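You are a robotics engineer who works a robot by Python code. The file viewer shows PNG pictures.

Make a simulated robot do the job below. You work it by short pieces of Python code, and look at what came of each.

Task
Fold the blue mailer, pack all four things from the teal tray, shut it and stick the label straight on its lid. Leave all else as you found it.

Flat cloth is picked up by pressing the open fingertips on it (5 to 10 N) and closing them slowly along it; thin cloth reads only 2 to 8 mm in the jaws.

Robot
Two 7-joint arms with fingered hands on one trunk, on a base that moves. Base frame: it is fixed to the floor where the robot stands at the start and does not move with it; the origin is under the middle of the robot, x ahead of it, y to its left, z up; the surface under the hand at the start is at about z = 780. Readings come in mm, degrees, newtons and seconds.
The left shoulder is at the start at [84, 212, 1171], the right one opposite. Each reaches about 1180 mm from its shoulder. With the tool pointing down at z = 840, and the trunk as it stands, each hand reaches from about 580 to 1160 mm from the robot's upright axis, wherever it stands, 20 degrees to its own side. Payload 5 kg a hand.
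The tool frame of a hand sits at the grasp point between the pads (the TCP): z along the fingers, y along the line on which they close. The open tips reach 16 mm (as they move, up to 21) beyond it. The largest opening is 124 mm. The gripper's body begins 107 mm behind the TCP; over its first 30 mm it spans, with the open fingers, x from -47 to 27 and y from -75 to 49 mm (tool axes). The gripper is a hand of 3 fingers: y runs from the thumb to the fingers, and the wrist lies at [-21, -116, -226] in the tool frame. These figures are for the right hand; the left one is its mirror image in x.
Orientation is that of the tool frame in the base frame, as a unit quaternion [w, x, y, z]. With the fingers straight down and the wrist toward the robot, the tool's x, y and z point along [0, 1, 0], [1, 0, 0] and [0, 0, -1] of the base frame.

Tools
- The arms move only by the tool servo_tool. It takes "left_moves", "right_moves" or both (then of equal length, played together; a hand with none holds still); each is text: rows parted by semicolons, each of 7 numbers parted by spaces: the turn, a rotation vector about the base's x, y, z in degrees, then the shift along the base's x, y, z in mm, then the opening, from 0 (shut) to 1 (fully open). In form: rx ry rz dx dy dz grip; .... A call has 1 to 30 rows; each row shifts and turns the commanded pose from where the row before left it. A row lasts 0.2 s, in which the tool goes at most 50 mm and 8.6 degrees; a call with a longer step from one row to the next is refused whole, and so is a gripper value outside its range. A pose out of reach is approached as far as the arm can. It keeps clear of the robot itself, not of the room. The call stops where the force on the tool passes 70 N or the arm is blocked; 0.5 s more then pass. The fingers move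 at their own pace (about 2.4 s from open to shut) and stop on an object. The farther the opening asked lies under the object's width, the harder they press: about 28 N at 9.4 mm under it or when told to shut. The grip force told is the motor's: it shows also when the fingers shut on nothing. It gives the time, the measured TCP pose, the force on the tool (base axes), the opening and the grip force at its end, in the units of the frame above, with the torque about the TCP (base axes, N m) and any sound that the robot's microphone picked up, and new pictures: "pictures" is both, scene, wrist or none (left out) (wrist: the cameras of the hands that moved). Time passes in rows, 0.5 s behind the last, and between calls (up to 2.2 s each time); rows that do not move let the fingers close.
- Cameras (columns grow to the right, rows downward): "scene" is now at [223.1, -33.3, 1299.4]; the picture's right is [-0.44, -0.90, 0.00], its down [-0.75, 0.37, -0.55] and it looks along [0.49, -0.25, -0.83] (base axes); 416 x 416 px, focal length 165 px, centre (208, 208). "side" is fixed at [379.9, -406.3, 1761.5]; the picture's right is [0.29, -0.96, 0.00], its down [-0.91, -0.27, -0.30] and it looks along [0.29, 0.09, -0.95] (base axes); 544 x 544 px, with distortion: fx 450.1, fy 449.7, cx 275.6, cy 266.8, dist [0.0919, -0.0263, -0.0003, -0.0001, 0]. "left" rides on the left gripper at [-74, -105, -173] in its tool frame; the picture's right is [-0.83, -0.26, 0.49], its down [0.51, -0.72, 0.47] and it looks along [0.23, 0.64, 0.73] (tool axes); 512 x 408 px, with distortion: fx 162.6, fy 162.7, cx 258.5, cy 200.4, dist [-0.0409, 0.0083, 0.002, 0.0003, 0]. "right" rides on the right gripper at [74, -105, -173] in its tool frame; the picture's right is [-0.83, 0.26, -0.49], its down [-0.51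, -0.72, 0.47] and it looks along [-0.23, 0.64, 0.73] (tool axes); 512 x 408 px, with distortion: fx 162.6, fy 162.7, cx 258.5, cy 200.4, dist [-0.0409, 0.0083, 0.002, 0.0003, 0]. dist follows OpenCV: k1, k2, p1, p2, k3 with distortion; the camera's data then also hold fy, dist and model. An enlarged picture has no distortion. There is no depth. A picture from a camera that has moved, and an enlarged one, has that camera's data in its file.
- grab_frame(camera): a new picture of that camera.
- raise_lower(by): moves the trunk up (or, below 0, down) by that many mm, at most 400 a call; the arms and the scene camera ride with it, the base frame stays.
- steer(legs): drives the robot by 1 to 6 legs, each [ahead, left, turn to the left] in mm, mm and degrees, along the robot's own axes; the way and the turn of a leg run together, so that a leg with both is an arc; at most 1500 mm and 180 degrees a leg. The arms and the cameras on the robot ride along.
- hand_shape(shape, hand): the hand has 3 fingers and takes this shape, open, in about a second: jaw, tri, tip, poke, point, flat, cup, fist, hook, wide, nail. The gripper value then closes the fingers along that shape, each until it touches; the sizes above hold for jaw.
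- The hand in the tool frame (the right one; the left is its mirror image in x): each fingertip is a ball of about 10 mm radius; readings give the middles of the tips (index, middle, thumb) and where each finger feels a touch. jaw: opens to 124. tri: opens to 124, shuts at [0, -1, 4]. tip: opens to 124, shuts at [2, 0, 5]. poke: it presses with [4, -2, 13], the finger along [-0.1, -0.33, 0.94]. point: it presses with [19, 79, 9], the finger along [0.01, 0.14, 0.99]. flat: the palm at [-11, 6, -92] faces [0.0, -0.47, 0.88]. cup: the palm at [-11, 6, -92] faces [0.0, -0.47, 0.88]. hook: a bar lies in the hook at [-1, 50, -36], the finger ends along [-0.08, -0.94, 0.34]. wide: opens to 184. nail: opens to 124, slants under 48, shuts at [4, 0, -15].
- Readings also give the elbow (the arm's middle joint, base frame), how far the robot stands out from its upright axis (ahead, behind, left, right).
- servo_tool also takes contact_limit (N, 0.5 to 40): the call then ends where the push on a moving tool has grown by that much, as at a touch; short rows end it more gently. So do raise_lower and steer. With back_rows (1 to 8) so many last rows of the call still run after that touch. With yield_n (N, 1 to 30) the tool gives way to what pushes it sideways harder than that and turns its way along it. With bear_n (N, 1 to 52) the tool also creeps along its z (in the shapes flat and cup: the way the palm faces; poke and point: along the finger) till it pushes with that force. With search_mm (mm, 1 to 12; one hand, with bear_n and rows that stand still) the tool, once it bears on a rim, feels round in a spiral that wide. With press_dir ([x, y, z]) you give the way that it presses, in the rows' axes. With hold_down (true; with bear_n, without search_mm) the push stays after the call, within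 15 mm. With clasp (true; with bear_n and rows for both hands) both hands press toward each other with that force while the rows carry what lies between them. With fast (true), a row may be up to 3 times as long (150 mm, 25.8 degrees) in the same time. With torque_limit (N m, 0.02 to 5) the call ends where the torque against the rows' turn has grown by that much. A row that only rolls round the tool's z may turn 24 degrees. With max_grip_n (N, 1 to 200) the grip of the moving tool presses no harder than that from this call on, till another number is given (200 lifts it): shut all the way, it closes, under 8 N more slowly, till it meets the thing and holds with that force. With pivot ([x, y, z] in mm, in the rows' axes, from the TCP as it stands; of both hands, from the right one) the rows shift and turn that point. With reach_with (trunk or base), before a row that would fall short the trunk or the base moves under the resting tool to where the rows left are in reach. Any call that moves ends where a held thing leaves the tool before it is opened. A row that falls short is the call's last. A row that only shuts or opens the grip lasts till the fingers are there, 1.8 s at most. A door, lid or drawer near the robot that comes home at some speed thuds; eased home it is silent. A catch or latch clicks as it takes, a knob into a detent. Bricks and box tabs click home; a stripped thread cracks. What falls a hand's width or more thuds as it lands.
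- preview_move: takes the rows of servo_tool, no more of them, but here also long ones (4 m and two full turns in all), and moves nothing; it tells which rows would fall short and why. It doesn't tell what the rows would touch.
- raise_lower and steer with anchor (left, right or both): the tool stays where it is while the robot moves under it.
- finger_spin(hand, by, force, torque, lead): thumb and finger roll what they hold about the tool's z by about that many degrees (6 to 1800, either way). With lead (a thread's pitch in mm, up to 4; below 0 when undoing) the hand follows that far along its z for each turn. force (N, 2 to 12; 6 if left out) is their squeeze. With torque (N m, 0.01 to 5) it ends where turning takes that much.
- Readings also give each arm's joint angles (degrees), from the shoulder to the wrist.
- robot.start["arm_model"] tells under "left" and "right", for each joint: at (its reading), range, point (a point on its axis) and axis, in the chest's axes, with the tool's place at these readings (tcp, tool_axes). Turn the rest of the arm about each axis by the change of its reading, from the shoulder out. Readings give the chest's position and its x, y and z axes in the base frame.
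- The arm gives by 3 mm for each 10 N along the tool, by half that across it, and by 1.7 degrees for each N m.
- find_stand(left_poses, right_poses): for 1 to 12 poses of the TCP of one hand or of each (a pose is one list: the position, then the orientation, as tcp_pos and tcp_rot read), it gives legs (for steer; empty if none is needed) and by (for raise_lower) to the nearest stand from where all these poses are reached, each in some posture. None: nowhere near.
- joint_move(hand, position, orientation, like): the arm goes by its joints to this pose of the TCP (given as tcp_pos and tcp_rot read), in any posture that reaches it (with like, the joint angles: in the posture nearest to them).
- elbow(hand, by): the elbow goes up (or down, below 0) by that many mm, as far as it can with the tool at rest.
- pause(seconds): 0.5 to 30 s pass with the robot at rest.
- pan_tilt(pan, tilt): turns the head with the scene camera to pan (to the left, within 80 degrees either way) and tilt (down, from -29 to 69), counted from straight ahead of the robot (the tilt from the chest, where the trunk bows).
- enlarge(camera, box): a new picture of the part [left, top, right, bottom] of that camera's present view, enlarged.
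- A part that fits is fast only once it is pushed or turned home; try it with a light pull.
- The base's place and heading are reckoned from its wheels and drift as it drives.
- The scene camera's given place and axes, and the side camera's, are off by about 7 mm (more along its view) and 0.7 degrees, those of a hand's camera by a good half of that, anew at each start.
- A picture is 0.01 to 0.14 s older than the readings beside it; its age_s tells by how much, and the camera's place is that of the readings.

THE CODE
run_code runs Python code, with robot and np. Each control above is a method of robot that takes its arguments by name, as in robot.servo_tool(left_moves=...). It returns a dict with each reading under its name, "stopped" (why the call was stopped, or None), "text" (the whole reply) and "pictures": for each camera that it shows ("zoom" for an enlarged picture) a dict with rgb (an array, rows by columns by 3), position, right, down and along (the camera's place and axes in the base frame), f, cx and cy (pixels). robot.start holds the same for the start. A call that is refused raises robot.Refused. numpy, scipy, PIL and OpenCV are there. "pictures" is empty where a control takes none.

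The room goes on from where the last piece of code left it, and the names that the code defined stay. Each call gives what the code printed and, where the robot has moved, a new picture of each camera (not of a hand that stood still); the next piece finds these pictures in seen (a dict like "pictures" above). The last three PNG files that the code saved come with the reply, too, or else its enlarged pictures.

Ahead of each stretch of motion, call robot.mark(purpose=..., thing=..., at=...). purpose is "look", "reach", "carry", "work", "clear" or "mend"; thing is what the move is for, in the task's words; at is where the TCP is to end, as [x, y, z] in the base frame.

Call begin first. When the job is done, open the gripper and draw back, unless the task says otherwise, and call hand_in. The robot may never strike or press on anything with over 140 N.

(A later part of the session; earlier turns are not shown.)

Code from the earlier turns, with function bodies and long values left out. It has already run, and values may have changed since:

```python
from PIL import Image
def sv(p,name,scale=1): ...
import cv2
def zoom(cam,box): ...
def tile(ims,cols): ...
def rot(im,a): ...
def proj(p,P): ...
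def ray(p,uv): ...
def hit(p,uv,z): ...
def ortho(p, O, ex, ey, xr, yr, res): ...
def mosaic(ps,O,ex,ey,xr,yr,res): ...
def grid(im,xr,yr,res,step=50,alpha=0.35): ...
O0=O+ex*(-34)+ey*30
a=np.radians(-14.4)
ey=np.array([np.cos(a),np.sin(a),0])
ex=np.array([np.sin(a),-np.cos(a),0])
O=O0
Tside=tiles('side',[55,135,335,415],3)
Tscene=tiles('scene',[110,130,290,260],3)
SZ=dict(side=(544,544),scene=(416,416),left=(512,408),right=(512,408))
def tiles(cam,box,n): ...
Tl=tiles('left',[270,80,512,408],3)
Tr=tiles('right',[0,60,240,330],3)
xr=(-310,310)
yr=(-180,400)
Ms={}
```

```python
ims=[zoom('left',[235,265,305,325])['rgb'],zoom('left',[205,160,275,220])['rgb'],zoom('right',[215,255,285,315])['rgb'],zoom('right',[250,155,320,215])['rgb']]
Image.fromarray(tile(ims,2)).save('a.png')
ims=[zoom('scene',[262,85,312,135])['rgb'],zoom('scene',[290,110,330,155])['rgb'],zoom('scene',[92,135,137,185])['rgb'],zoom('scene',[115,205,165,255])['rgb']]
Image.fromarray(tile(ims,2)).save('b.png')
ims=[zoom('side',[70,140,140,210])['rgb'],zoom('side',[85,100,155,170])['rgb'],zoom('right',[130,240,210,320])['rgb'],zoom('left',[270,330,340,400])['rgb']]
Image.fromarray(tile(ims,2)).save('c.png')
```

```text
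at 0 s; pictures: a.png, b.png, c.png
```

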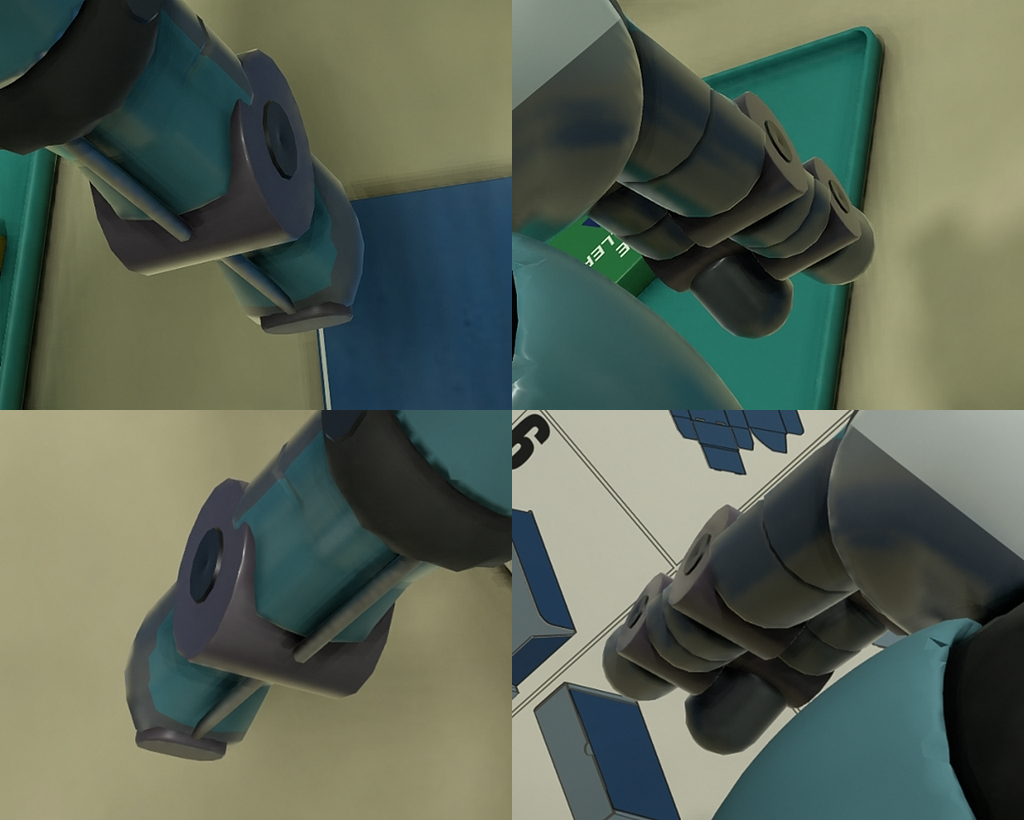

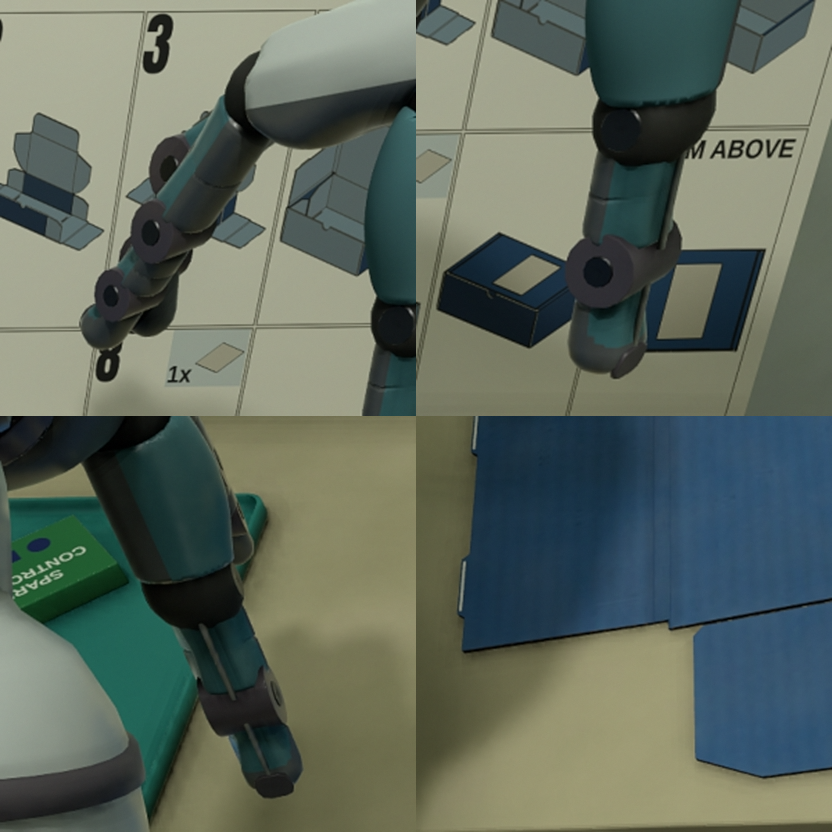

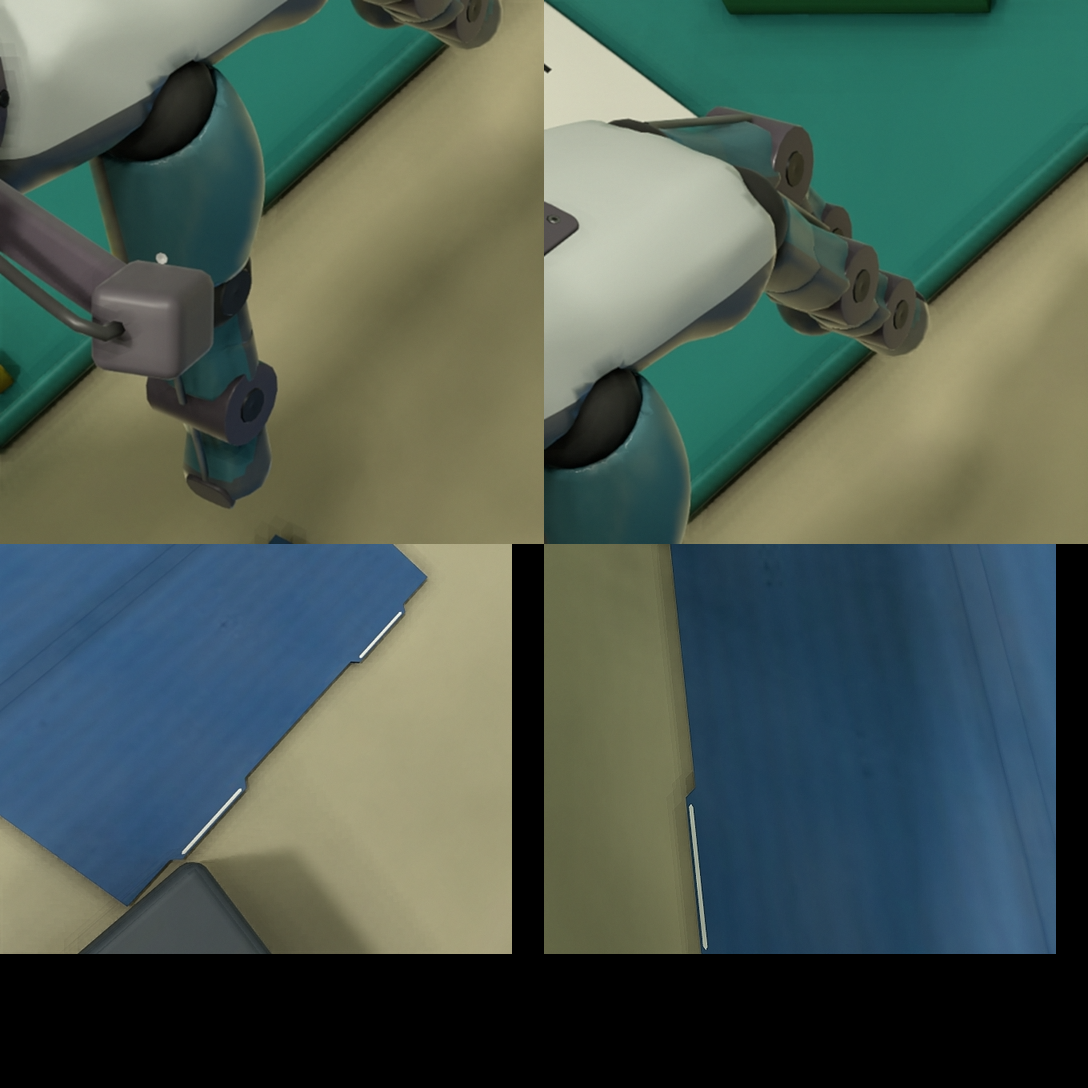

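```python
from scipy.spatial.transform import Rotation as Rot
from scipy.optimize import least_squares
AM=robot.start['arm_model']
def q2R(q): return Rot.from_quat([q[1],q[2],q[3],q[0]]).as_matrix()
def R2q(R):
    q=Rot.from_matrix(R).as_quat(); return [float(q[3]),float(q[0]),float(q[1]),float(q[2])]
def rv(axis,deg):
    axis=np.asarray(axis,float); return Rot.from_rotvec(axis/np.linalg.norm(axis)*np.radians(deg)).as_matrix()
def rod(a,t):
    K=np.array([[0,-a[2],a[1]],[a[2],0,-a[0]],[-a[1],a[0],0]])
    return np.eye(3)+np.sin(t)*K+(1-np.cos(t))*K@K
for h in AM:
    AM[h]['A']=np.array([np.array(a)/np.linalg.norm(a) for a in AM[h]['axis']]); AM[h]['P']=np.array(AM[h]['point'])
def fk(h,q,chest):
    m=AM[h]; R=np.eye(3); t=np.zeros(3); pts=[]; axs=[]
    for i in range(7):
        pts.append(R@m['P'][i]+t); axs.append(R@m['A'][i])
        Ri=rod(m['A'][i],np.radians(q[i]-m['at'][i]))
        t=R@(m['P'][i]-Ri@m['P'][i])+t; R=R@Ri
    C,c=chest
    return C@(R@np.array(m['tcp'])+t)+c, C@R@np.array(m['tool_axes']).T, np.array(pts)@C.T+c, np.array(axs)@C.T
def chest_of(r): return np.array(r['chest axes']).T, np.array(r['chest position'])
ch0=chest_of(robot.start)
for h in ['left','right']:
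    p,R,pts,_=fk(h,robot.start[h+'_joint angles'],ch0); print(p,R.round(2),pts.round(0))
def ik(h,p,R,chest,q0,w=0.02,qn=None):
    lo,hi=np.array(AM[h]['range']).T
    qn=np.array(q0 if qn is None else qn,float)
    def f(q):
        pp,RR,_,_=fk(h,q,chest)
        return np.r_[pp-p,Rot.from_matrix(RR@R.T).as_rotvec()*200,w*(q-qn)]
    def J(q):
        pp,RR,pts,axs=fk(h,q,chest)
        return np.vstack([np.cross(axs,pp-pts).T*np.pi/180,axs.T*200*np.pi/180,w*np.eye(7)])
    s=least_squares(f,np.clip(q0,lo+2.1,hi-2.1),jac=J,bounds=(lo+2,hi-2),max_nfev=60)
    return s.x,np.linalg.norm(s.fun[:6])
print(robot.start['text'][:200])
print([m for m in dir(robot) if not m.startswith('_')])
def pose_B(u,v,w,yaw=0,pitch=0):
    R0=np.array([-ex,ey,[0,0,-1]]).T
    R=rv([0,0,1],yaw)@rv(ex,pitch)@R0
    return list(O+ex*u+ey*v+np.array([0,0,w]))+R2q(R)
L=[pose_B(-40,0,15),pose_B(-150,0,15,-90),pose_B(-150,120,15,-90),pose_B(-60,-100,60)]
Rr=[pose_B(40,-150,15,0,20),pose_B(150,0,15,90),pose_B(150,120,15,90),pose_B(0,0,60,0)]
print(robot.find_stand(left_poses=L,right_poses=Rr)['text'])
```

```text
[749.06109141  51.08462849 912.98983336] [[ 0.  1.  0.]
 [ 1. -0.  0.]
 [ 0.  0. -1.]] [[  84.  128. 1170.]
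 [  84.  212. 1170.]
 [ 171.  231. 1057.]
 [ 400.  260.  812.]
 [ 495.  199.  904.]
 [ 633.   73. 1138.]
 [ 666.   72. 1095.]]
[ 543.14146397 -486.6887101   984.09132843] [[-0.  1.  0.]
 [ 1.  0. -0.]
 [-0.  0. -1.]] [[  84. -127. 1170.]
 [  84. -211. 1170.]
 [  93. -293. 1288.]
 [ 143. -500. 1549.]
 [ 248. -520. 1450.]
 [ 427. -508. 1210.]
 [ 460. -508. 1166.]]
clock: 0.0
left_tcp_pos: [748.5, 50.6, 912.5]
left_tcp_rot: [0.0, 0.707, 0.707, 0.001]
left_wrist_force: [0.7, -0.1, -0.3]
left_ft_torque: [0.0, -0.03, 0.03]
left_opening: 123.5
left_gripper_force: 0.
['Refused', 'start']
legs: [[0.0, 0.0, -15.0]]
by: 100.0
at 0 s; pictures: scene, side
```

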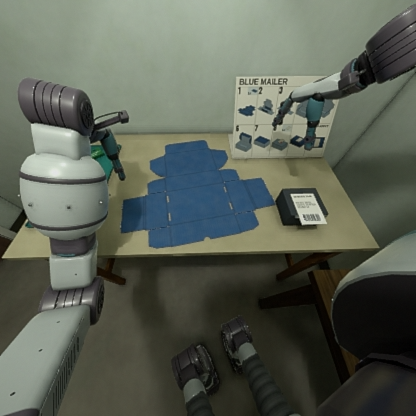

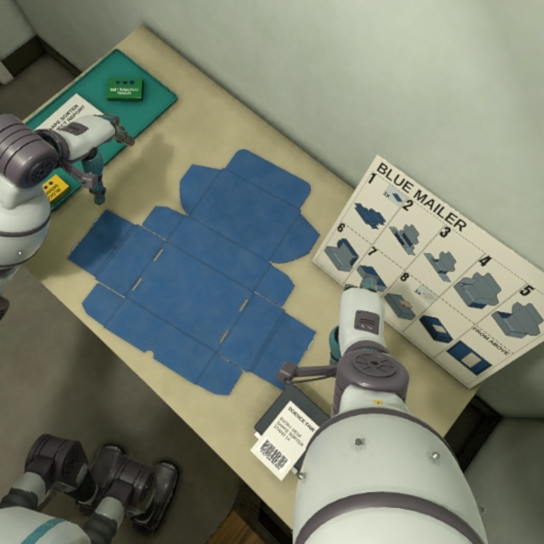

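```python
def RB(yaw=0,pitch=0,roll=0):
    # tool orientation in the blank frame (u right, v away, w up); yaw to the left, pitch tilts the fingers toward tool +y, roll about tool y
    R0=np.array([[-1,0,0],[0,1,0],[0,0,-1.]]).T
    return rv([0,0,1],yaw)@rv([1,0,0],pitch)@rv([0,1,0],roll)@R0
def test(D,H,bow=31.8):
    b=np.radians(bow); C=np.array([[np.cos(b),0,-np.sin(b)],[0,1,0],[np.sin(b),0,np.cos(b)]]).T
    ch=(C,np.array([67.4,0,1181+H]))
    M=np.array([[0,-1,0],[1,0,0],[0,0,1.]]).T
    out=[]
    for (u,v,w,yaw,pit) in [(40,-130,15,0,20),(40,0,15,0,0),(40,0,15,30,0),(260,0,15,90,20),(150,-50,15,45,20),(120,0,40,90,0),(100,0,40,90,-30),(170,130,15,90,20),(120,130,60,130,0),(100,250,15,90,20),(50,100,220,60,0),(0,0,100,0,-20),(-60,0,40,60,0)]:
        p=np.array([D,0,782])+M@np.array([u,v,w]); R=M@RB(yaw,pit)
        best=None
        for q0 in [[50,40,-30,90,20,-70,30],[30,60,-60,90,60,-50,60]]:
            q,e=ik('right',p,R,ch,q0,w=0.05,qn=[45,45,-30,85,20,-50,20])
            if best is None or e<best[1]: best=(q,e)
        out.append(best)
    return out
for D,H in [(580,100),(580,199),(680,100),(680,199),(760,150)]:
    print(D,H)
    for q,e in test(D,H): print('  ',q.round(0),round(e,1))
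```

```text
580 100
   [ 13.  20. -39. 140. -36. -70.  43.] 0.1
   [ 43.  21. -38. 127.  -1. -94.  42.] 0.1
   [ 50.  33. -42. 126.  24. -78.  25.] 0.0
   [ 39.  39.  -5. 101.  95. -88. -74.] 0.1
   [ 35.  63. -38. 130.  35. -29.  15.] 0.0
   [ 58.  42. -36. 114.  77. -79. -45.] 0.1
   [  72.   33.  -53.  113.   57. -101.  -28.] 0.1
   [ 57.  28. -16.  85.  88. -87. -73.] 0.1
   [  75.   24.  -35.   81.   80. -110.  -88.] 0.1
   [ 72.  16. -18.  62.  80. -88. -79.] 0.2
   [ 77.  33. -37. 114.  64. -87.  -4.] 0.1
   [  70.   23.  -50.  121.   34. -113.   61.] 0.1
   [ 62.  28. -50. 119.  43. -75.   2.] 0.0
580 199
   [  8.  18. -36. 129. -40. -56.  49.] 0.1
   [ 37.  20. -38. 118.  -6. -81.  43.] 0.1
   [ 44.  32. -43. 117.  19. -67.  22.] 0.0
   [ 38.  35.  -8.  91.  92. -85. -84.] 0.1
   [ 34.  58. -44. 120.  29. -20.  13.] 0.1
   [ 53.  40. -39. 106.  73. -73. -53.] 0.1
   [ 66.  32. -56. 107.  50. -93. -33.] 0.1
   [ 55.  24. -16.  75.  85. -85. -83.] 0.1
   [  71.   22.  -37.   74.   75. -104.  -97.] 0.1
   [ 72.  12. -15.  49.  76. -85. -91.] 0.2
   [ 69.  34. -40. 112.  59. -78.  -9.] 0.1
   [  54.   16.  -40.  115.   16. -108.   46.] 0.1
   [ 56.  28. -53. 111.  39. -65.  -3.] 0.0
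680 100
   [ 25.  19. -36. 132. -26. -72.  41.] 0.1
   [ 52.  19. -37. 114.   5. -90.  41.] 0.1
   [ 58.  29. -41. 113.  29. -75.  19.] 0.0
   [ 53.  33. -10.  85.  92. -92. -77.] 0.1
   [ 47.  56. -40. 119.  50. -32.   1.] 0.1
   [ 65.  33. -34.  98.  76. -85. -52.] 0.1
   [  77.   27.  -51.   98.   56. -100.  -38.] 0.1
   [ 70.  20. -15.  64.  82. -91. -81.] 0.1
   [  85.   15.  -33.   58.   72. -112. -101.] 0.2
   [  94.    6.   -6.   19.   65.  -88. -100.] 0.8
   [ 82.  26. -36.  98.  63. -86. -14.] 0.1
   [  68.   13.  -38.  106.   24. -112.   44.] 0.1
   [ 68.  23. -47. 105.  48. -73.  -6.] 0.0
680 199
   [ 20.  17. -34. 122. -31. -58.  45.] 0.1
   [ 47.  18. -37. 106.   0. -78.  41.] 0.0
   [ 53.  28. -43. 104.  25. -64.  17.] 0.0
   [ 51.  29. -11.  76.  88. -89. -87.] 0.1
   [ 49.  54. -51. 109.  46. -21.   1.] 0.1
   [ 60.  31. -36.  91.  73. -79. -60.] 0.1
   [ 72.  26. -53.  91.  51. -92. -42.] 0.1
   [ 69.  17. -14.  52.  78. -89. -92.] 0.2
   [  82.   12.  -33.   48.   66. -105. -110.] 0.2
   [  93.    6.  -20.    9.   79.  -77. -110.] 21.8
   [ 75.  27. -38.  95.  60. -79. -19.] 0.1
   [  62.   14.  -39.  101.   19. -102.   42.] 0.1
   [ 63.  23. -50.  97.  45. -64. -12.] 0.1
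760 150
   [ 32.  17. -34. 120. -22. -65.  42.] 0.1
   [ 57.  16. -37.  99.   6. -80.  39.] 0.0
   [ 62.  25. -42.  97.  31. -67.  12.] 0.0
   [ 63.  26. -11.  65.  85. -94. -87.] 0.1
   [ 51.  46. -40. 104.  60. -33. -15.] 0.1
   [ 69.  26. -33.  81.  72. -85. -63.] 0.1
   [ 79.  21. -50.  80.  52. -95. -48.] 0.1
   [  85.   11.   -8.   29.   70.  -91. -100.] 0.4
   [ 101.    1.  -18.   10.   47. -101. -127.] 5.4
   [  97.    6.  -25.    9.   83.  -70. -107.] 56.4
   [ 83.  20. -35.  82.  60. -82. -25.] 0.1
   [  71.   11.  -38.   91.   23. -102.   38.] 0.1
   [ 70.  18. -46.  88.  49. -68. -17.] 0.1
at 0 s; pictures: none, as the robot has not moved
```

```python
import json
CAL_OBS=[dict(kind='ortho',cam=n,tiles=T,O=O.copy(),ex=ex.copy(),ey=ey.copy()) for n,T in dict(side=Tside,scene=Tscene,left=Tl,right=Tr).items()]
ST=dict(robot.start)
def upd(r,show=True,hands=('left','right')):
    for k,v in r.items():
        if k not in('pictures',): ST[k]=v
    if show:
        t=r['text'].split('\n')
        keep=[l for l in t if not any(s in l for s in ['tcp_rot','elbow','stands out','chest','head pan','trunk travel','robot x'])]
        keep=[l for l in keep if not any(l.startswith(h+'_') for h in ('left','right') if h not in hands)]
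        print('\n'.join(keep))
    return r
robot.mark(purpose='reach',thing='blue mailer',at=[float(v) for v in O+ex*-150+np.array([0,0,15])])
r=robot.raise_lower(by=150); print(r['text']); upd(r,False)
r=robot.steer(legs=[[-58,8,-14.4]]); print(r['text']); upd(r,False)
```

```text
clock: 2.4
left_tcp_pos: [749.6, 50.0, 1059.9]
left_tcp_rot: [-0.001, 0.707, 0.707, 0.001]
left_wrist_force: [-0.2, 0.3, 0.7]
left_ft_torque: [0.01, 0.04, 0.0]
left_opening: 123.5
left_gripper_force: 0.1
left_shape: jaw
left_fingertips: [[-9.1, 71.4, 3.8], [16.1, 70.9, 5.1], [0.5, -71.8, 1.5]]
left_joint angles: [54.8, 3.1, -20.1, 106.3, 3.3, -106.0, 20.9]
left_elbow: [361.9, 224.2, 972.9]
right_tcp_pos: [544.4, -487.3, 1131.7]
right_tcp_rot: [-0.001, 0.707, 0.707, 0.0]
right_wrist_force: [0.0, -0.2, 0.0]
right_ft_torque: [0.01, 0.02, 0.0]
right_opening: 123.5
right_gripper_force: 0.0
right_shape: jaw
right_fingertips: [[8.6, 70.8, 3.6], [-15.9, 72.7, 4.6], [0.5, -72.0, 2.0]]
right_joint angles: [7.1, 143.3, -25.8, 125.3, 54.5, -3.5, 81.9]
right_elbow: [136.2, -511.7, 1694.2]
trunk travel left (down, up): [-514.0, 49.0]
robot x, y, heading: [-0.7, -2.6, 0.0]
stands out: [845.0, 260.0, 298.0, 606.0]
chest position: [23.7, -2.1, 1335.4]
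chest axes: [[0.9557, 0.0002, -0.2943], [0.0, 1.0, 0.0006], [0.2943, -0.0005, 0.9557]]
head pan, tilt: [-26.4, 56.5]
clock: 4.3
left_tcp_pos: [680.3, -120.7, 1062.3]
left_tcp_rot: [0.0, 0.79, 0.613, 0.001]
left_wrist_force: [0.6, -0.4, 0.4]
left_ft_torque: [-0.03, 0.04, 0.01]
left_opening: 123.6
left_gripper_force: 0.1
left_shape: jaw
left_fingertips: [[-9.1, 71.4, 3.8], [16.1, 70.9, 5.1], [0.5, -71.8, 1.5]]
left_joint angles: [54.8, 3.1, -20.1, 106.4, 3.2, -106.0, 20.9]
left_elbow: [346.4, 143.9, 972.5]
right_tcp_pos: [348.9, -591.1, 1134.1]
right_tcp_rot: [0.0, 0.789, 0.614, 0.001]
right_wrist_force: [0.0, -0.3, 0.3]
right_ft_torque: [0.01, 0.02, 0.01]
right_opening: 123.6
right_gripper_force: 0.1
right_shape: jaw
right_fingertips: [[8.6, 70.8, 3.6], [-15.9, 72.7, 4.6], [0.5, -72.0, 2.0]]
right_joint angles: [7.2, 143.2, -25.8, 125.3, 54.5, -3.5, 81.9]
right_elbow: [-52.2, -512.6, 1693.5]
trunk travel left (down, up): [-515.0, 48.0]
robot x, y, heading: [-58.2, 13.7, -14.3]
stands out: [844.0, 260.0, 298.0, 606.0]
chest position: [-36.1, 8.9, 1335.9]
chest axes: [[0.9263, -0.2366, -0.2932], [0.2475, 0.9689, -0.0001], [0.2841, -0.0725, 0.956]]
head pan, tilt: [-26.4, 56.5]
at 4 s; pictures: scene, right, left, side
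```

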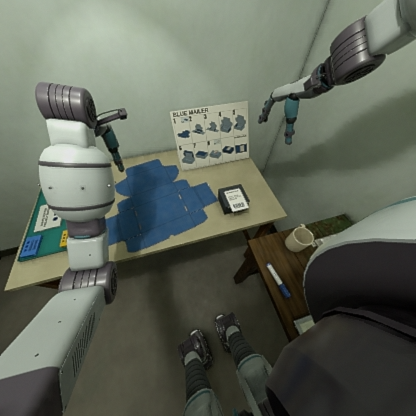

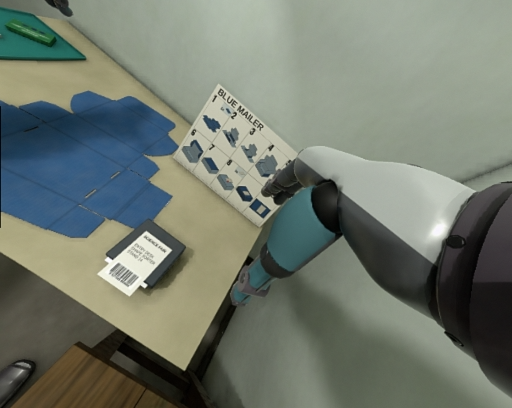

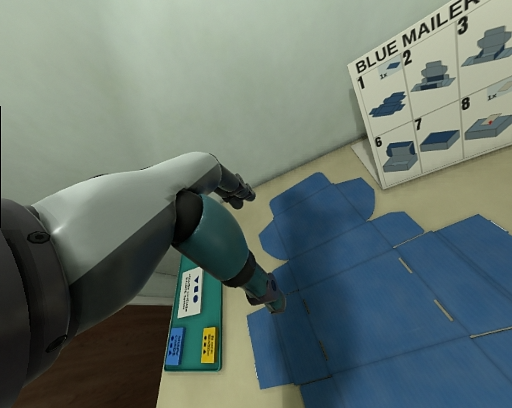

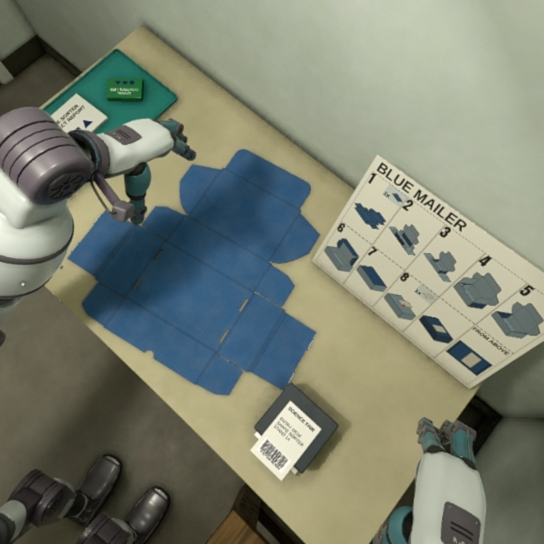

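```python
def addcal(cam,box,n=2):
    T=tiles(cam,box,n); CAL_OBS.append(dict(kind='ortho',cam=cam,tiles=T,O=O.copy(),ex=ex.copy(),ey=ey.copy())); return T
Tl2=addcal('left',[240,160,512,408],3); Tr2=addcal('right',[0,85,185,245],3); Ts2=addcal('scene',[100,152,222,258],3)
def blue(im):
    f=im.astype(np.float32)+1; b=(f[...,2]-f[...,0])/(f[...,2]+f[...,0])
    return np.clip((b+0.05)/0.25,0,1)
# blank corner features (u,v), symmetric about u=0
half=[(119,-155.3),(191.5,-138),(191.5,-82),(201,-78.5),(283.7,-71),(283.7,71),(201,78.5),(191.5,138),(191.5,82),(111,157),(180,222),(180,275),(111,303),(100,372),(114.5,56),(114.5,25),(114.5,-25),(114.5,-56),(285,40),(285,-40)]
FEAT=np.array(half+[(-a,b) for a,b in half]+[(0,-148)])
xr=(-320,320);yr=(-190,410);res=0.5
ref=mosaic(Tside,O+ex*1.3,ex,ey,xr,yr,res); refb=blue(ref)
def uv2px(u,v): return (u-xr[0])/res,(yr[1]-v)/res
def matches(ob):
    im=mosaic(ob['tiles'],ob['O'],ob['ex'],ob['ey'],xr,yr,res); b=blue(im); out=[]
    for i,(u,v) in enumerate(FEAT):
        x,y=[int(round(t)) for t in uv2px(u,v)]; s=26; m=40
        if i in (4,19): continue
        t=refb[y-s:y+s,x-s:x+s]
        x0=max(0,x-s-m);y0=max(0,y-s-m)
        w=b[y0:y+s+m,x0:x+s+m]
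        c=cv2.matchTemplate(w,t,cv2.TM_SQDIFF)/t.size
        j=np.unravel_index(c.argmin(),c.shape)
        xx=x0+j[1]+s; yy=y0+j[0]+s
        if (im[yy-s:yy+s,xx-s:xx+s].sum(-1)==0).any(): continue
        if c.min()<0.3*t.var():
            uu=xr[0]+xx*res; vv=yr[1]-yy*res
            P=ob['O']+ob['ex']*uu+ob['ey']*vv
            p=ob['tiles'][0]; d=P-p['position']; d=np.array([d@p['right'],d@p['down'],d@p['along']])
            out.append((i,d/np.linalg.norm(d),uu-u,vv-v))
    return out,im
for ob in CAL_OBS:
    ob['m'],im=matches(ob); print(ob['cam'],len(ob['m']),[(i,round(a,1),round(b,1)) for i,_,a,b in ob['m']])
```

```text
side 39 [(0, np.float64(1.5), np.float64(-0.2)), (1, np.float64(1.5), np.float64(0.0)), (2, np.float64(1.5), np.float64(0.0)), (3, np.float64(1.5), np.float64(0.0)), (5, np.float64(1.3), np.float64(0.0)), (6, np.float64(1.5), np.float64(0.0)), (7, np.float64(1.0), np.float64(0.0)), (8, np.float64(1.5), np.float64(0.0)), (9, np.float64(1.5), np.float64(0.0)), (10, np.float64(1.5), np.float64(0.5)), (11, np.float64(1.5), np.float64(0.0)), (12, np.float64(1.5), np.float64(0.0)), (13, np.float64(1.5), np.float64(0.0)), (14, np.float64(1.5), np.float64(0.0)), (15, np.float64(1.0), np.float64(0.0)), (16, np.float64(1.5), np.float64(0.0)), (17, np.float64(1.5), np.float64(0.0)), (18, np.float64(1.5), np.float64(0.0)), (20, np.float64(1.5), np.float64(-0.2)), (21, np.float64(1.5), np.float64(0.0)), (22, np.float64(1.5), np.float64(0.0)), (23, np.float64(1.5), np.float64(0.0)), (24, np.float64(1.7), np.float64(0.0)), (25, np.float64(1.7), np.float64(0.0)), (26, np.float64(1.5), np.float64(0.0)), (27, np.float64(1.5), np.float64(0.0)), (28, np.float64(1.5), np.float64(0.0)), (29, np.float64(1.5), np.float64(0.0)), (30, np.float64(1.5), np.float64(-0.5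)), (31, np.float64(1.5), np.float64(0.0)), (32, np.float64(1.5), np.float64(0.0)), (33, np.float64(1.5), np.float64(0.0)), (34, np.float64(1.0), np.float64(0.0)), (35, np.float64(1.0), np.float64(0.0)), (36, np.float64(1.5), np.float64(0.0)), (37, np.float64(1.5), np.float64(0.0)), (38, np.float64(1.5), np.float64(0.0)), (39, np.float64(1.5), np.float64(0.0)), (40, np.float64(1.5), np.float64(0.0))]
scene 38 [(0, np.float64(12.0), np.float64(8.3)), (1, np.float64(13.0), np.float64(9.0)), (2, np.float64(13.0), np.float64(9.0)), (3, np.float64(13.0), np.float64(9.0)), (5, np.float64(14.8), np.float64(12.0)), (6, np.float64(14.0), np.float64(12.0)), (7, np.float64(14.0), np.float64(13.5)), (8, np.float64(14.0), np.float64(12.0)), (9, np.float64(14.5), np.float64(13.5)), (10, np.float64(14.5), np.float64(15.0)), (11, np.float64(15.0), np.float64(16.5)), (12, np.float64(14.0), np.float64(17.0)), (13, np.float64(14.0), np.float64(19.5)), (14, np.float64(13.0), np.float64(11.0)), (15, np.float64(13.0), np.float64(12.0)), (16, np.float64(12.5), np.float64(9.5)), (17, np.float64(12.5), np.float64(10.5)), (18, np.float64(15.0), np.float64(11.5)), (20, np.float64(11.0), np.float64(8.8)), (21, np.float64(11.0), np.float64(9.5)), (22, np.float64(10.5), np.float64(10.0)), (23, np.float64(10.5), np.float64(10.0)), (24, np.float64(10.2), np.float64(10.5)), (25, np.float64(9.7), np.float64(13.0)), (26, np.float64(10.5), np.float64(13.0)), (27, np.float64(10.5), np.float64(14.5)), (28, np.float64(10.5), np.float64(13.0)), (30, np.float64(10.5), np.float64(15.0)), (31, np.float64(10.5), np.float64(17.5)), (32, np.float64(11.0), np.float64(17.5)), (33, np.float64(11.5), np.float64(19.5)), (34, np.float64(11.0), np.float64(11.5)), (35, np.float64(11.0), np.float64(12.0)), (36, np.float64(11.0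), np.float64(10.5)), (37, np.float64(11.0), np.float64(10.5)), (38, np.float64(9.5), np.float64(12.5)), (39, np.float64(10.0), np.float64(11.5)), (40, np.float64(11.5), np.float64(9.0))]
left 13 [(12, np.float64(12.0), np.float64(2.5)), (13, np.float64(12.5), np.float64(2.5)), (26, np.float64(9.5), np.float64(-1.5)), (27, np.float64(9.5), np.float64(-1.0)), (28, np.float64(9.5), np.float64(-1.5)), (30, np.float64(9.5), np.float64(-0.5)), (31, np.float64(9.5), np.float64(0.0)), (32, np.float64(9.5), np.float64(0.5)), (33, np.float64(10.0), np.float64(1.0)), (34, np.float64(10.5), np.float64(-1.5)), (35, np.float64(10.5), np.float64(-2.0)), (38, np.float64(10.0), np.float64(-20.0)), (39, np.float64(9.0), np.float64(-3.0))]
right 21 [(2, np.float64(-0.5), np.float64(1.5)), (3, np.float64(-0.5), np.float64(1.5)), (5, np.float64(1.3), np.float64(2.0)), (6, np.float64(1.0), np.float64(3.0)), (7, np.float64(1.5), np.float64(3.5)), (8, np.float64(1.0), np.float64(3.0)), (9, np.float64(1.5), np.float64(4.5)), (10, np.float64(2.0), np.float64(4.0)), (11, np.float64(2.5), np.float64(5.0)), (12, np.float64(2.0), np.float64(6.0)), (13, np.float64(2.0), np.float64(7.0)), (15, np.float64(-0.5), np.float64(3.0)), (18, np.float64(1.0), np.float64(1.5)), (26, np.float64(-5.0), np.float64(7.0)), (27, np.float64(-4.5), np.float64(7.5)), (28, np.float64(-5.0), np.float64(6.5)), (29, np.float64(-3.0), np.float64(7.0)), (30, np.float64(-3.5), np.float64(8.0)), (31, np.float64(-3.5), np.float64(9.5)), (32, np.float64(-1.5), np.float64(9.0)), (33, np.float64(-1.5), np.float64(9.5))]
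left 23 [(5, np.float64(9.3), np.float64(-1.5)), (6, np.float64(8.5), np.float64(-2.0)), (7, np.float64(8.5), np.float64(-1.5)), (8, np.float64(8.5), np.float64(-2.0)), (10, np.float64(8.0), np.float64(-1.5)), (11, np.float64(7.5), np.float64(-1.5)), (12, np.float64(7.5), np.float64(-2.0)), (13, np.float64(7.5), np.float64(-2.5)), (14, np.float64(8.5), np.float64(-2.0)), (16, np.float64(8.5), np.float64(-2.5)), (18, np.float64(9.5), np.float64(-2.0)), (23, np.float64(7.5), np.float64(-3.5)), (24, np.float64(7.7), np.float64(-3.5)), (25, np.float64(8.2), np.float64(-3.0)), (28, np.float64(7.5), np.float64(-3.5)), (29, np.float64(7.5), np.float64(-2.5)), (30, np.float64(8.0), np.float64(-3.0)), (31, np.float64(8.0), np.float64(-3.0)), (32, np.float64(7.5), np.float64(-3.0)), (33, np.float64(7.5), np.float64(-3.5)), (37, np.float64(8.0), np.float64(-3.0)), (38, np.float64(7.5), np.float64(-3.0)), (39, np.float64(7.5), np.float64(-3.5))]
right 15 [(0, np.float64(-1.0), np.float64(5.8)), (1, np.float64(-1.0), np.float64(5.0)), (2, np.float64(-0.5), np.float64(6.0)), (3, np.float64(-0.5), np.float64(5.5)), (5, np.float64(1.3), np.float64(6.5)), (7, np.float64(1.0), np.float64(7.5)), (11, np.float64(1.0), np.float64(9.5)), (12, np.float64(2.0), np.float64(9.5)), (13, np.float64(1.5), np.float64(10.5)), (18, np.float64(1.0), np.float64(5.5)), (27, np.float64(-4.0), np.float64(12.0)), (30, np.float64(-3.0), np.float64(12.0)), (31, np.float64(-3.0), np.float64(13.0)), (32, np.float64(-1.5), np.float64(12.5)), (33, np.float64(-1.5), np.float64(13.0))]
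scene 35 [(0, np.float64(12.5), np.float64(9.3)), (1, np.float64(12.5), np.float64(9.5)), (2, np.float64(13.0), np.float64(10.0)), (3, np.float64(13.0), np.float64(10.0)), (5, np.float64(14.3), np.float64(12.5)), (6, np.float64(13.5), np.float64(12.5)), (7, np.float64(14.0), np.float64(14.0)), (8, np.float64(14.0), np.float64(12.5)), (9, np.float64(14.0), np.float64(13.5)), (10, np.float64(14.0), np.float64(14.5)), (11, np.float64(14.5), np.float64(16.0)), (12, np.float64(13.5), np.float64(16.5)), (13, np.float64(14.0), np.float64(18.0)), (14, np.float64(13.0), np.float64(11.5)), (15, np.float64(13.0), np.float64(12.0)), (16, np.float64(12.5), np.float64(10.5)), (17, np.float64(12.5), np.float64(11.0)), (18, np.float64(14.5), np.float64(12.0)), (20, np.float64(11.0), np.float64(9.8)), (21, np.float64(11.5), np.float64(10.5)), (22, np.float64(11.0), np.float64(10.5)), (23, np.float64(11.0), np.float64(10.5)), (26, np.float64(11.5), np.float64(13.0)), (27, np.float64(11.5), np.float64(14.0)), (28, np.float64(11.5), np.float64(13.0)), (29, np.float64(10.5), np.float64(13.5)), (30, np.float64(16.5), np.float64(5.5)), (32, np.float64(12.0), np.float64(16.5)), (33, np.float64(12.0), np.float64(18.0)), (34, np.float64(11.5), np.float64(11.5)), (35, np.float64(11.5), np.float64(13.0)), (36, np.float64(11.5), np.float64(10.5)), (37, np.float64(11.5), np.float64(11.5)), (38, np.float64(13.5), np.float64(20.0)), (40, np.float64(12.0), np.float64(10.0))]
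at 4 s; pictures: 114_zoom.png, 115_zoom.png, 116_zoom.png
```

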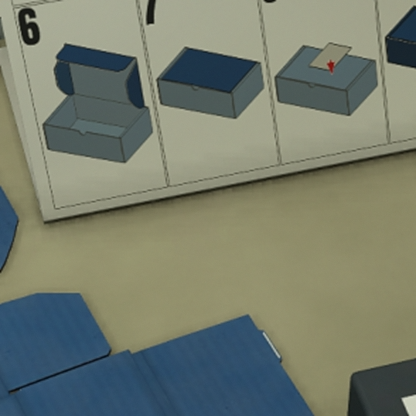

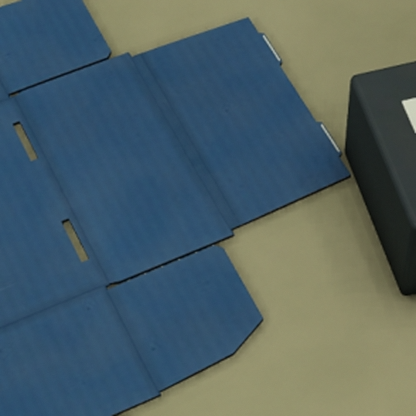

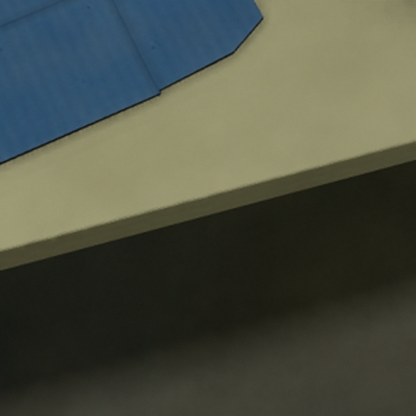

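```python
CAMS=['side','scene','left','right']
for k,ob in enumerate(CAL_OBS): ob.setdefault('ep',0 if 0<k<4 else 1)
CORR={c:np.zeros(6) for c in CAMS}
def camframe(p,corr):
    Rc=np.array([p['right'],p['down'],p['along']]).T
    U,_,Vt=np.linalg.svd(Rc); Rc=U@Vt
    return Rc@Rot.from_rotvec(np.radians(corr[3:])).as_matrix(), p['position']+Rc@corr[:3]
def fix(p,cam):
    Rc,t=camframe(p,CORR[cam]); q=dict(p); q['position']=t; q['right'],q['down'],q['along']=Rc.T; return q
O1,ex1,ey1=O.copy(),ex.copy(),ey.copy()
EXTRA=[]  # (cam, picture, pixel, world point, sigma)
ZPRI=[782,3]
def ba(verbose=True):
    nf=len(FEAT)
    def unpack(x):
        return x[:4],x[4:6],x[6:9],{c:x[9+6*i:15+6*i] for i,c in enumerate(CAMS)},x[33:].reshape(nf,2)
    def f(x,rep=False):
        b,s,dr,C,df=unpack(x); Rz=rv([0,0,1],b[2]+1e-9)
        F=FEAT*(1+s/100)+df
        P=O1+ex1*b[0]+ey1*b[1]+np.array([0,0,b[3]])+F[:,:1]*(Rz@ex1)+F[:,1:]*(Rz@ey1)
        out=[]
        for ob in CAL_OBS:
            Rc,t=camframe(ob['tiles'][0],C[ob['cam']])
            idx=[m[0] for m in ob['m']]; D=np.array([m[1] for m in ob['m']])@Rc.T
            Q=P[idx]
            if ob['ep']==0: Q=(Q-O1)@rv([0,0,1],dr[2]+1e-9).T+O1+np.array([dr[0],dr[1],0])
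            H=t+D*((Q[:,2]-t[2])/D[:,2])[:,None]
            e=(H-Q)[:,:2]; n=np.linalg.norm(e,axis=1,keepdims=True)
            if rep: print(ob['cam'],np.median(n).round(2))
            out.append((e/0.6/np.sqrt(1+(n/1.0)**2)).ravel())
        for cam,p,uv,W,sg in EXTRA:
            Rc,t=camframe(p,C[cam]); q=dict(p); q['position']=t; q['right'],q['down'],q['along']=Rc.T
            d=ray(q,uv); e=(W-t)-d*((W-t)@d)
            if rep: print('extra',cam,e.round(1))
            out.append(e/sg)
        for c in CAMS:
            k=1 if c in('side','scene') else 0.6
            out.append(C[c]/np.array([4*k,4*k,7*k,.45*k,.45*k,.45*k]))
        out+= [df.ravel()/0.5,dr/np.array([1.5,1.5,0.1]),[(O1[2]+b[3]-ZPRI[0])/ZPRI[1]],s/3]
        return np.concatenate(out)
    s=least_squares(f,np.zeros(33+2*nf))
    b,sc,dr,C,df=unpack(s.x); f(s.x,verbose)
    cov=np.linalg.inv(s.jac.T@s.jac); print('blank',b.round(2),'sd',np.sqrt(np.diag(cov))[:6].round(2),'scale%',sc.round(2),'drift',dr.round(2))
    for c in CAMS: CORR[c]=C[c].copy(); print(c,C[c].round(2))
    return b,sc
b,sc=ba()
```

```text
side 0.16
scene 0.32
left 0.26
right 0.3
left 0.24
right 0.61
scene 0.32
blank [ 7.58 -0.06 -0.15  4.42] sd [1.65 1.89 0.13 1.8  0.18 0.19] scale% [-1.12 -0.99] drift [0.55 0.32 0.03]
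side [ 0.33  1.37  4.57 -0.08  0.17  0.12]
scene [-4.89  1.58  2.29 -0.46  0.14 -0.05]
left [ 0.74  0.38  2.    0.3  -0.05  0.2 ]
right [ 0.33  0.99  0.88 -0.13 -0.03 -0.5 ]
at 4 s; pictures: none, as the robot has not moved
```

```python
def setB(origin,ang):
    global BO,BM,BA
    BA=ang; a=np.radians(ang); BO=np.array(origin,float)
    BM=np.array([[np.sin(a),-np.cos(a),0],[np.cos(a),np.sin(a),0],[0,0,1.]]).T
setB(O1+ex1*b[0]+ey1*b[1]+np.array([0,0,b[3]]),-14.4+b[2]); print(BO,BA)
def W(p): return BO+BM@np.asarray(p,float)
def B(P): return BM.T@(np.asarray(P,float)-BO)
def cur(h): return np.array(ST[h+'_tcp_pos'],float), q2R(ST[h+'_tcp_rot'])
def curB(h):
    p,R=cur(h); return B(p),BM.T@R
def tipsB(h):
    p,R=curB(h); return p+np.array(ST[h+'_fingertips'])@R.T
GR=dict(left=1.0,right=1.0)
def dense(h,wps,start=None):
    # wps: (posB,RB,grip,step[,maxdeg]) -> list of (pos,R,grip) in B frame
    p,R=curB(h) if start is None else start[:2]; g=GR[h]; out=[]
    for w in wps:
        p1=np.asarray(w[0],float) if w[0] is not None else p; R1=w[1] if w[1] is not None else R; g1=w[2] if w[2] is not None else g
        step=w[3]; md=w[4] if len(w)>4 else 8.0
        r=Rot.from_matrix(R1@R.T).as_rotvec()
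        n=max(1,int(np.ceil(max(np.linalg.norm(p1-p)/step,np.degrees(np.linalg.norm(r))/md)-1e-6)))
        for i in range(1,n+1):
            out.append((p+(p1-p)*i/n,Rot.from_rotvec(r*i/n).as_matrix()@R,g1))
        p,R,g=p1,R1,g1
    return out
def spline(h,wps,n=None,step=40,md=7.5,start=None):
    # smooth path through waypoints (pos,R,grip)
    from scipy.interpolate import PchipInterpolator
    p,R=curB(h) if start is None else start[:2]
    P=[p];RR=[R];G=[GR[h]]
    for w in wps:
        P.append(np.asarray(w[0],float)); RR.append(w[1] if w[1] is not None else RR[-1]); G.append(w[2] if w[2] is not None else G[-1])
    s=[0]
    for i in range(1,len(P)):
        s.append(s[-1]+max(np.linalg.norm(P[i]-P[i-1])/step,np.degrees(Rot.from_matrix(RR[i]@RR[i-1].T).magnitude())/md,0.05))
    from scipy.spatial.transform import Slerp
    f=PchipInterpolator(s,np.array(P)); sl=Slerp(s,Rot.from_matrix(np.array(RR)))
    n=n or max(1,int(np.ceil(s[-1])))
    while True:
        t=np.linspace(0,s[-1],n+1); PP=f(t)
        if np.linalg.norm(np.diff(PP,axis=0),axis=1).max()<49: break
        n+=1
    return [(PP[i],sl(min(t[i],s[-1])).as_matrix(),G[min(len(G)-1,int(np.searchsorted(s,t[i]-1e-9)))]) for i in range(1,n+1)]
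def torows(h,seq,start=None):
    p,R=curB(h) if start is None else start[:2]; rows=[]
    for p1,R1,g in seq:
        r=np.degrees(BM@Rot.from_matrix(R1@R.T).as_rotvec()); d=BM@(p1-p)
        rows.append(' '.join('%.3f'%v for v in list(r)+list(d)+[g])); p,R=p1,R1
    return rows
LOG=[]
def go(left=None,right=None,preview=False,show=True,start={},**kw):
    seqs={h:s for h,s in(('left',left),('right',right)) if s}
    n=max(len(s) for s in seqs.values())
    seqs={h:list(s)+[s[-1]]*(n-len(s)) for h,s in seqs.items()}
    rows={h:torows(h,s,start.get(h)) for h,s in seqs.items()}
    if preview:
        r=robot.preview_move(**{h+'_moves':'; '.join(v[:30]) for h,v in rows.items()}); print(n,'rows;',r['text']); return r
    for i in range(0,n,30):
        r=getattr(robot,'servo_tool')(**{h+'_moves':'; '.join(v[i:i+30]) for h,v in rows.items()},**kw)
        upd(r,False); LOG.append(r['text'])
        if r['stopped']: break
    for h,s in seqs.items(): GR[h]=s[-1][2]
    if show: rep(r,seqs)
    return r
def rep(r,seqs=None):
    print('t',r.get('clock'),'stopped:',r['stopped'])
    known=('clock','left_','right_','trunk','robot x','stands','chest','head')
    for l in r['text'].split('\n'):
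        if not l.startswith(known) or any(k in l for k in('touch','mean','feel')): print('  |',l)
    for h in (seqs or ('left','right')):
        p,R=curB(h); e=''
        if seqs and isinstance(seqs,dict): e='err %s %.1fdeg'%((p-seqs[h][-1][0]).round(1),np.degrees(Rot.from_matrix(R@seqs[h][-1][1].T).magnitude()))
        print(h,'tcpB',p.round(1),e,'F',(BM.T@np.array(ST[h+'_wrist_force'])).round(1),'T',(BM.T@np.array(ST[h+'_ft_torque'])).round(2),'open',ST[h+'_opening'],'gf',ST[h+'_gripper_force'])
        print('   tips',tipsB(h).round(1).tolist(),'tool',ST[h+'_fingertips']); print('   q',ST[h+'_joint angles'],'elbowB',B(ST[h+'_elbow']).round(0))
def mark(purpose,thing,pB): robot.mark(purpose=purpose,thing=thing,at=[round(float(v),1) for v in W(pB)])
print(curB('left')[0],curB('right')[0])
sL=spline('left',[((-125,20,110),RB(-60),0.8),((-135,5,30),RB(-80),0.8)])
go(left=sL,preview=True)
```

```text
[ 559.28849539 -158.47022057  786.42128765] -14.551827030047885
[-66.96340394 107.63956681 275.87871235] [471.61264241 -94.93872003 347.67871235]
11 rows; every row is in reach
left fingertips at the last pose, as now bent (base frame): [[584.0, -99.0, 812.0], [609.0, -101.0, 811.0], [604.0, 43.0, 814.0]]
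at 4 s; pictures: scene, side
```

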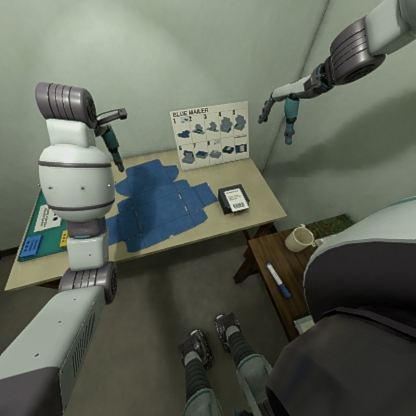

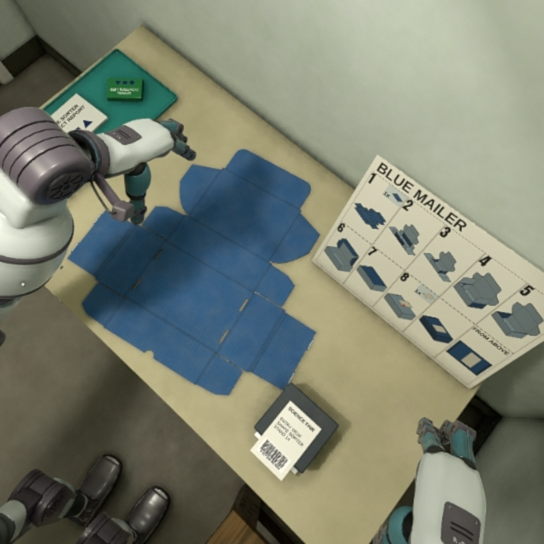

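```python
mark('reach','blue mailer front wall',(50,-135,60))
upd(robot.hand_shape(shape='nail',hand='right'),False)
ch=chest_of(ST)
pB=np.array([130,-150,200.]);R_=RB(5,10)
q,e=ik('right',W(pB),BM@R_,ch,[20,35,-35,120,-10,-55,45],w=0.05); print(q.round(0),e)
r=robot.joint_move(hand='right',position=list(W(pB)),orientation=R2q(BM@R_),like=[float(v) for v in q]); upd(r,False); rep(r)
sL=spline('left',[((-125,20,110),RB(-60),0.8),((-135,5,30),RB(-80,1.5),0.8)])
sR=spline('right',[((55,-140,65),RB(0,15),0.33)],n=len(sL))
go(left=sL,right=sR,preview=True)
```

```text
[ 30.  36. -27. 142.  17. -97.  40.] 31.078836763890763
Traceback (most recent call last):
  File "code14", line 7, in <module>
    r=robot.joint_move(hand='right',position=list(W(pB)),orientation=R2q(BM@R_),like=[float(v) for v in q]); upd(r,False); rep(r)
Refused: it found no way there; nothing moved
at 6 s; pictures: scene, right, side
```

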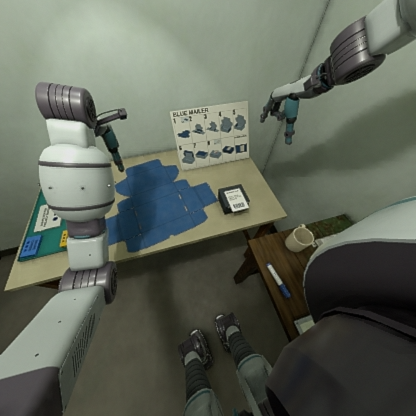

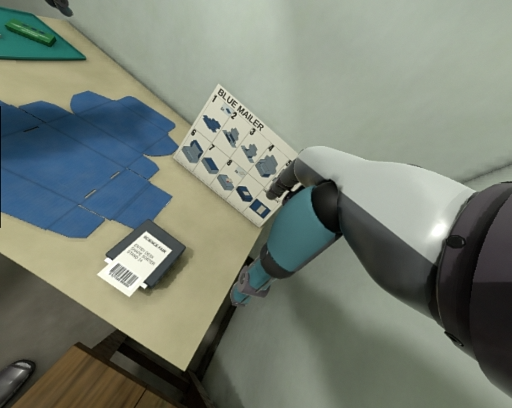

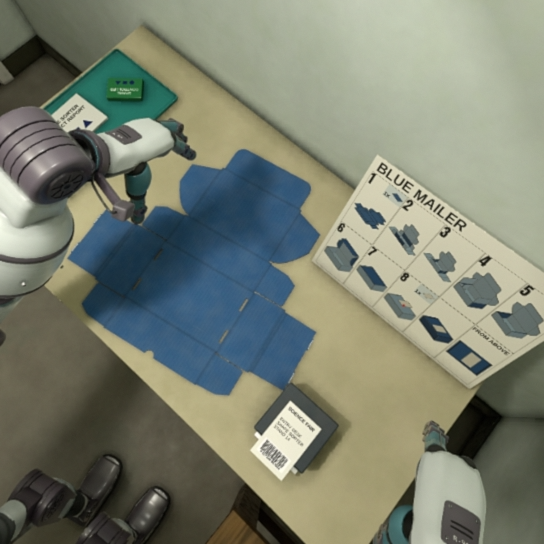

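```python
ch=chest_of(ST); print(ST['right_fingertips'])
QN=[40,35,-35,100,10,-60,30]
def chk(h,p,R,q0=None):
    q,e=ik(h,W(p),BM@R,chest_of(ST),QN if q0 is None else q0,w=0.05,qn=QN)
    pts=fk(h,q,chest_of(ST))[2]
    print(h,np.round(p),q.round(0),'err %.1f'%e,'elbow',B(pts[3]).round(0),'wrist',B(pts[5]).round(0)); return q
for p,y,pt in [((130,-130,130),10,10),((130,-100,150),15,5),((160,-120,150),20,5),((55,-140,65),0,15),((55,-140,10),0,15),((55,-140,10),0,25),((55,-110,60),0,15),((55,-30,60),0,15),((0,370,10),0,-15),((0,370,10),0,-30),((0,250,240),0,-15),((0,77,300),0,0),((0,-30,280),0,0),((0,-30,280),0,20)]:
    chk('right',p,RB(y,pt))
```

```text
[[0.6, 71.3, 3.4], [-12.5, -4.1, -53.6], [0.5, -72.0, 2.0]]
right [ 130 -130  130] [ 23.  42. -31. 140.  11. -78.  42.] err 0.0 elbow [ 508. -531.  183.] wrist [ 178. -277.  332.]
right [ 130 -100  150] [ 32.  44. -32. 136.  24. -81.  38.] err 0.0 elbow [ 516. -474.  205.] wrist [ 185. -225.  365.]
right [ 160 -120  150] [ 29.  52. -30. 137.  30. -73.  36.] err 0.0 elbow [ 565. -501.  249.] wrist [ 226. -240.  365.]
right [  55 -140   65] [ 16.  27. -39. 134. -17. -78.  47.] err 0.0 elbow [ 397. -579.  107.] wrist [  76. -310.  253.]
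right [  55 -140   10] [ 12.  27. -39. 128. -20. -71.  50.] err 0.1 elbow [ 394. -605.  105.] wrist [  76. -310.  198.]
right [  55 -140   10] [  6.  26. -38. 127. -34. -60.  54.] err 0.1 elbow [ 386. -651.  105.] wrist [  76. -340.  166.]
right [  55 -110   60] [ 19.  26. -38. 131. -15. -77.  47.] err 0.0 elbow [ 392. -557.  106.] wrist [  76. -280.  248.]
right [ 55 -30  60] [ 27.  25. -37. 122. -10. -75.  45.] err 0.0 elbow [ 378. -494.  111.] wrist [  76. -200.  248.]
right [  0 370  10] [ 85.  -7. -43.   9.  30. -47.  19.] err 36.0 elbow [ 112. -151.  394.] wrist [ 31. 262. 257.]
right [  0 370  10] [ 86.  -7. -44.   9.  35. -54.  17.] err 73.3 elbow [ 116. -148.  402.] wrist [ 40. 269. 271.]
right [  0 250 240] [ 77.   5. -34.  65.  24. -95.  28.] err 0.1 elbow [ 217. -169.  331.] wrist [ 21. 196. 488.]
right [  0  77 300] [  63.   14.  -36.  110.   17. -109.   40.] err 0.0 elbow [ 291. -241.  238.] wrist [ 21. -39. 526.]
right [  0 -30 280] [  62.   22.  -45.  125.   23. -113.   55.] err 0.1 elbow [ 356. -262.  239.] wrist [  21. -146.  505.]
right [  0 -30 280] [  45.   17.  -40.  133.   -7. -101.   41.] err 0.1 elbow [ 312. -353.  147.] wrist [  21. -216.  452.]
at 6 s; pictures: none, as the robot has not moved
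```

```python
pB=np.array([120,-110,125.]);R_=RB(5,10)
q=chk('right',pB,R_)
r=robot.joint_move(hand='right',position=[float(v) for v in W(pB)],orientation=R2q(BM@R_),like=[float(v) for v in q]); upd(r,False); rep(r)
sL=spline('left',[((-125,20,110),RB(-60),0.8),((-135,5,30),RB(-80,1.5),0.8)])
sR=spline('right',[((55,-140,55),RB(0,15),0.33)],n=len(sL))
go(left=sL,right=sR,preview=True)
```

```text
right [ 120. -110.  125.] [ 24.  37. -32. 137.   6. -83.  44.] err 0.0 elbow [ 474. -518.  159.] wrist [ 155. -261.  327.]
t 14.6 stopped: None
left tcpB [-67.1 107.5 276.3]  F [ 0.4 -0.5 -0.6] T [0.01 0.   0.02] open 123.6 gf 0.0
   tips [[-58.3, 178.9, 272.6], [-82.8, 180.2, 272.1], [-67.4, 35.7, 274.7]] tool [[-9.1, 71.4, 3.8], [15.4, 72.7, 4.3], [0.5, -71.8, 1.5]]
   q [54.8, 3.1, -20.1, 106.3, 3.3, -106.0, 20.9] elbowB [-239. -279.  188.]
right tcpB [ 120.6 -110.4  125.3]  F [-0.4 -1.   0.4] T [ 0.03 -0.01 -0.02] open 116.4 gf 0.1
   tips [[114.1, -39.9, 133.8], [134.4, -122.9, 181.1], [126.1, -180.9, 111.3]] tool [[0.6, 71.3, 3.4], [-12.8, -4.1, -57.3], [0.5, -72.0, 2.0]]
   q [24.4, 37.4, -31.8, 137.1, 6.1, -82.8, 43.7] elbowB [ 473. -517.  161.]
11 rows; every row is in reach
left fingertips at the last pose, as now bent (base frame): [[584.0, -100.0, 814.0], [609.0, -103.0, 813.0], [604.0, 42.0, 812.0]]
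right fingertips at the last pose, as now bent (base frame): [[478.0, -193.0, 857.0], [389.0, -184.0, 895.0], [344.0, -158.0, 820.0]]
at 15 s; pictures: scene, right, side
```

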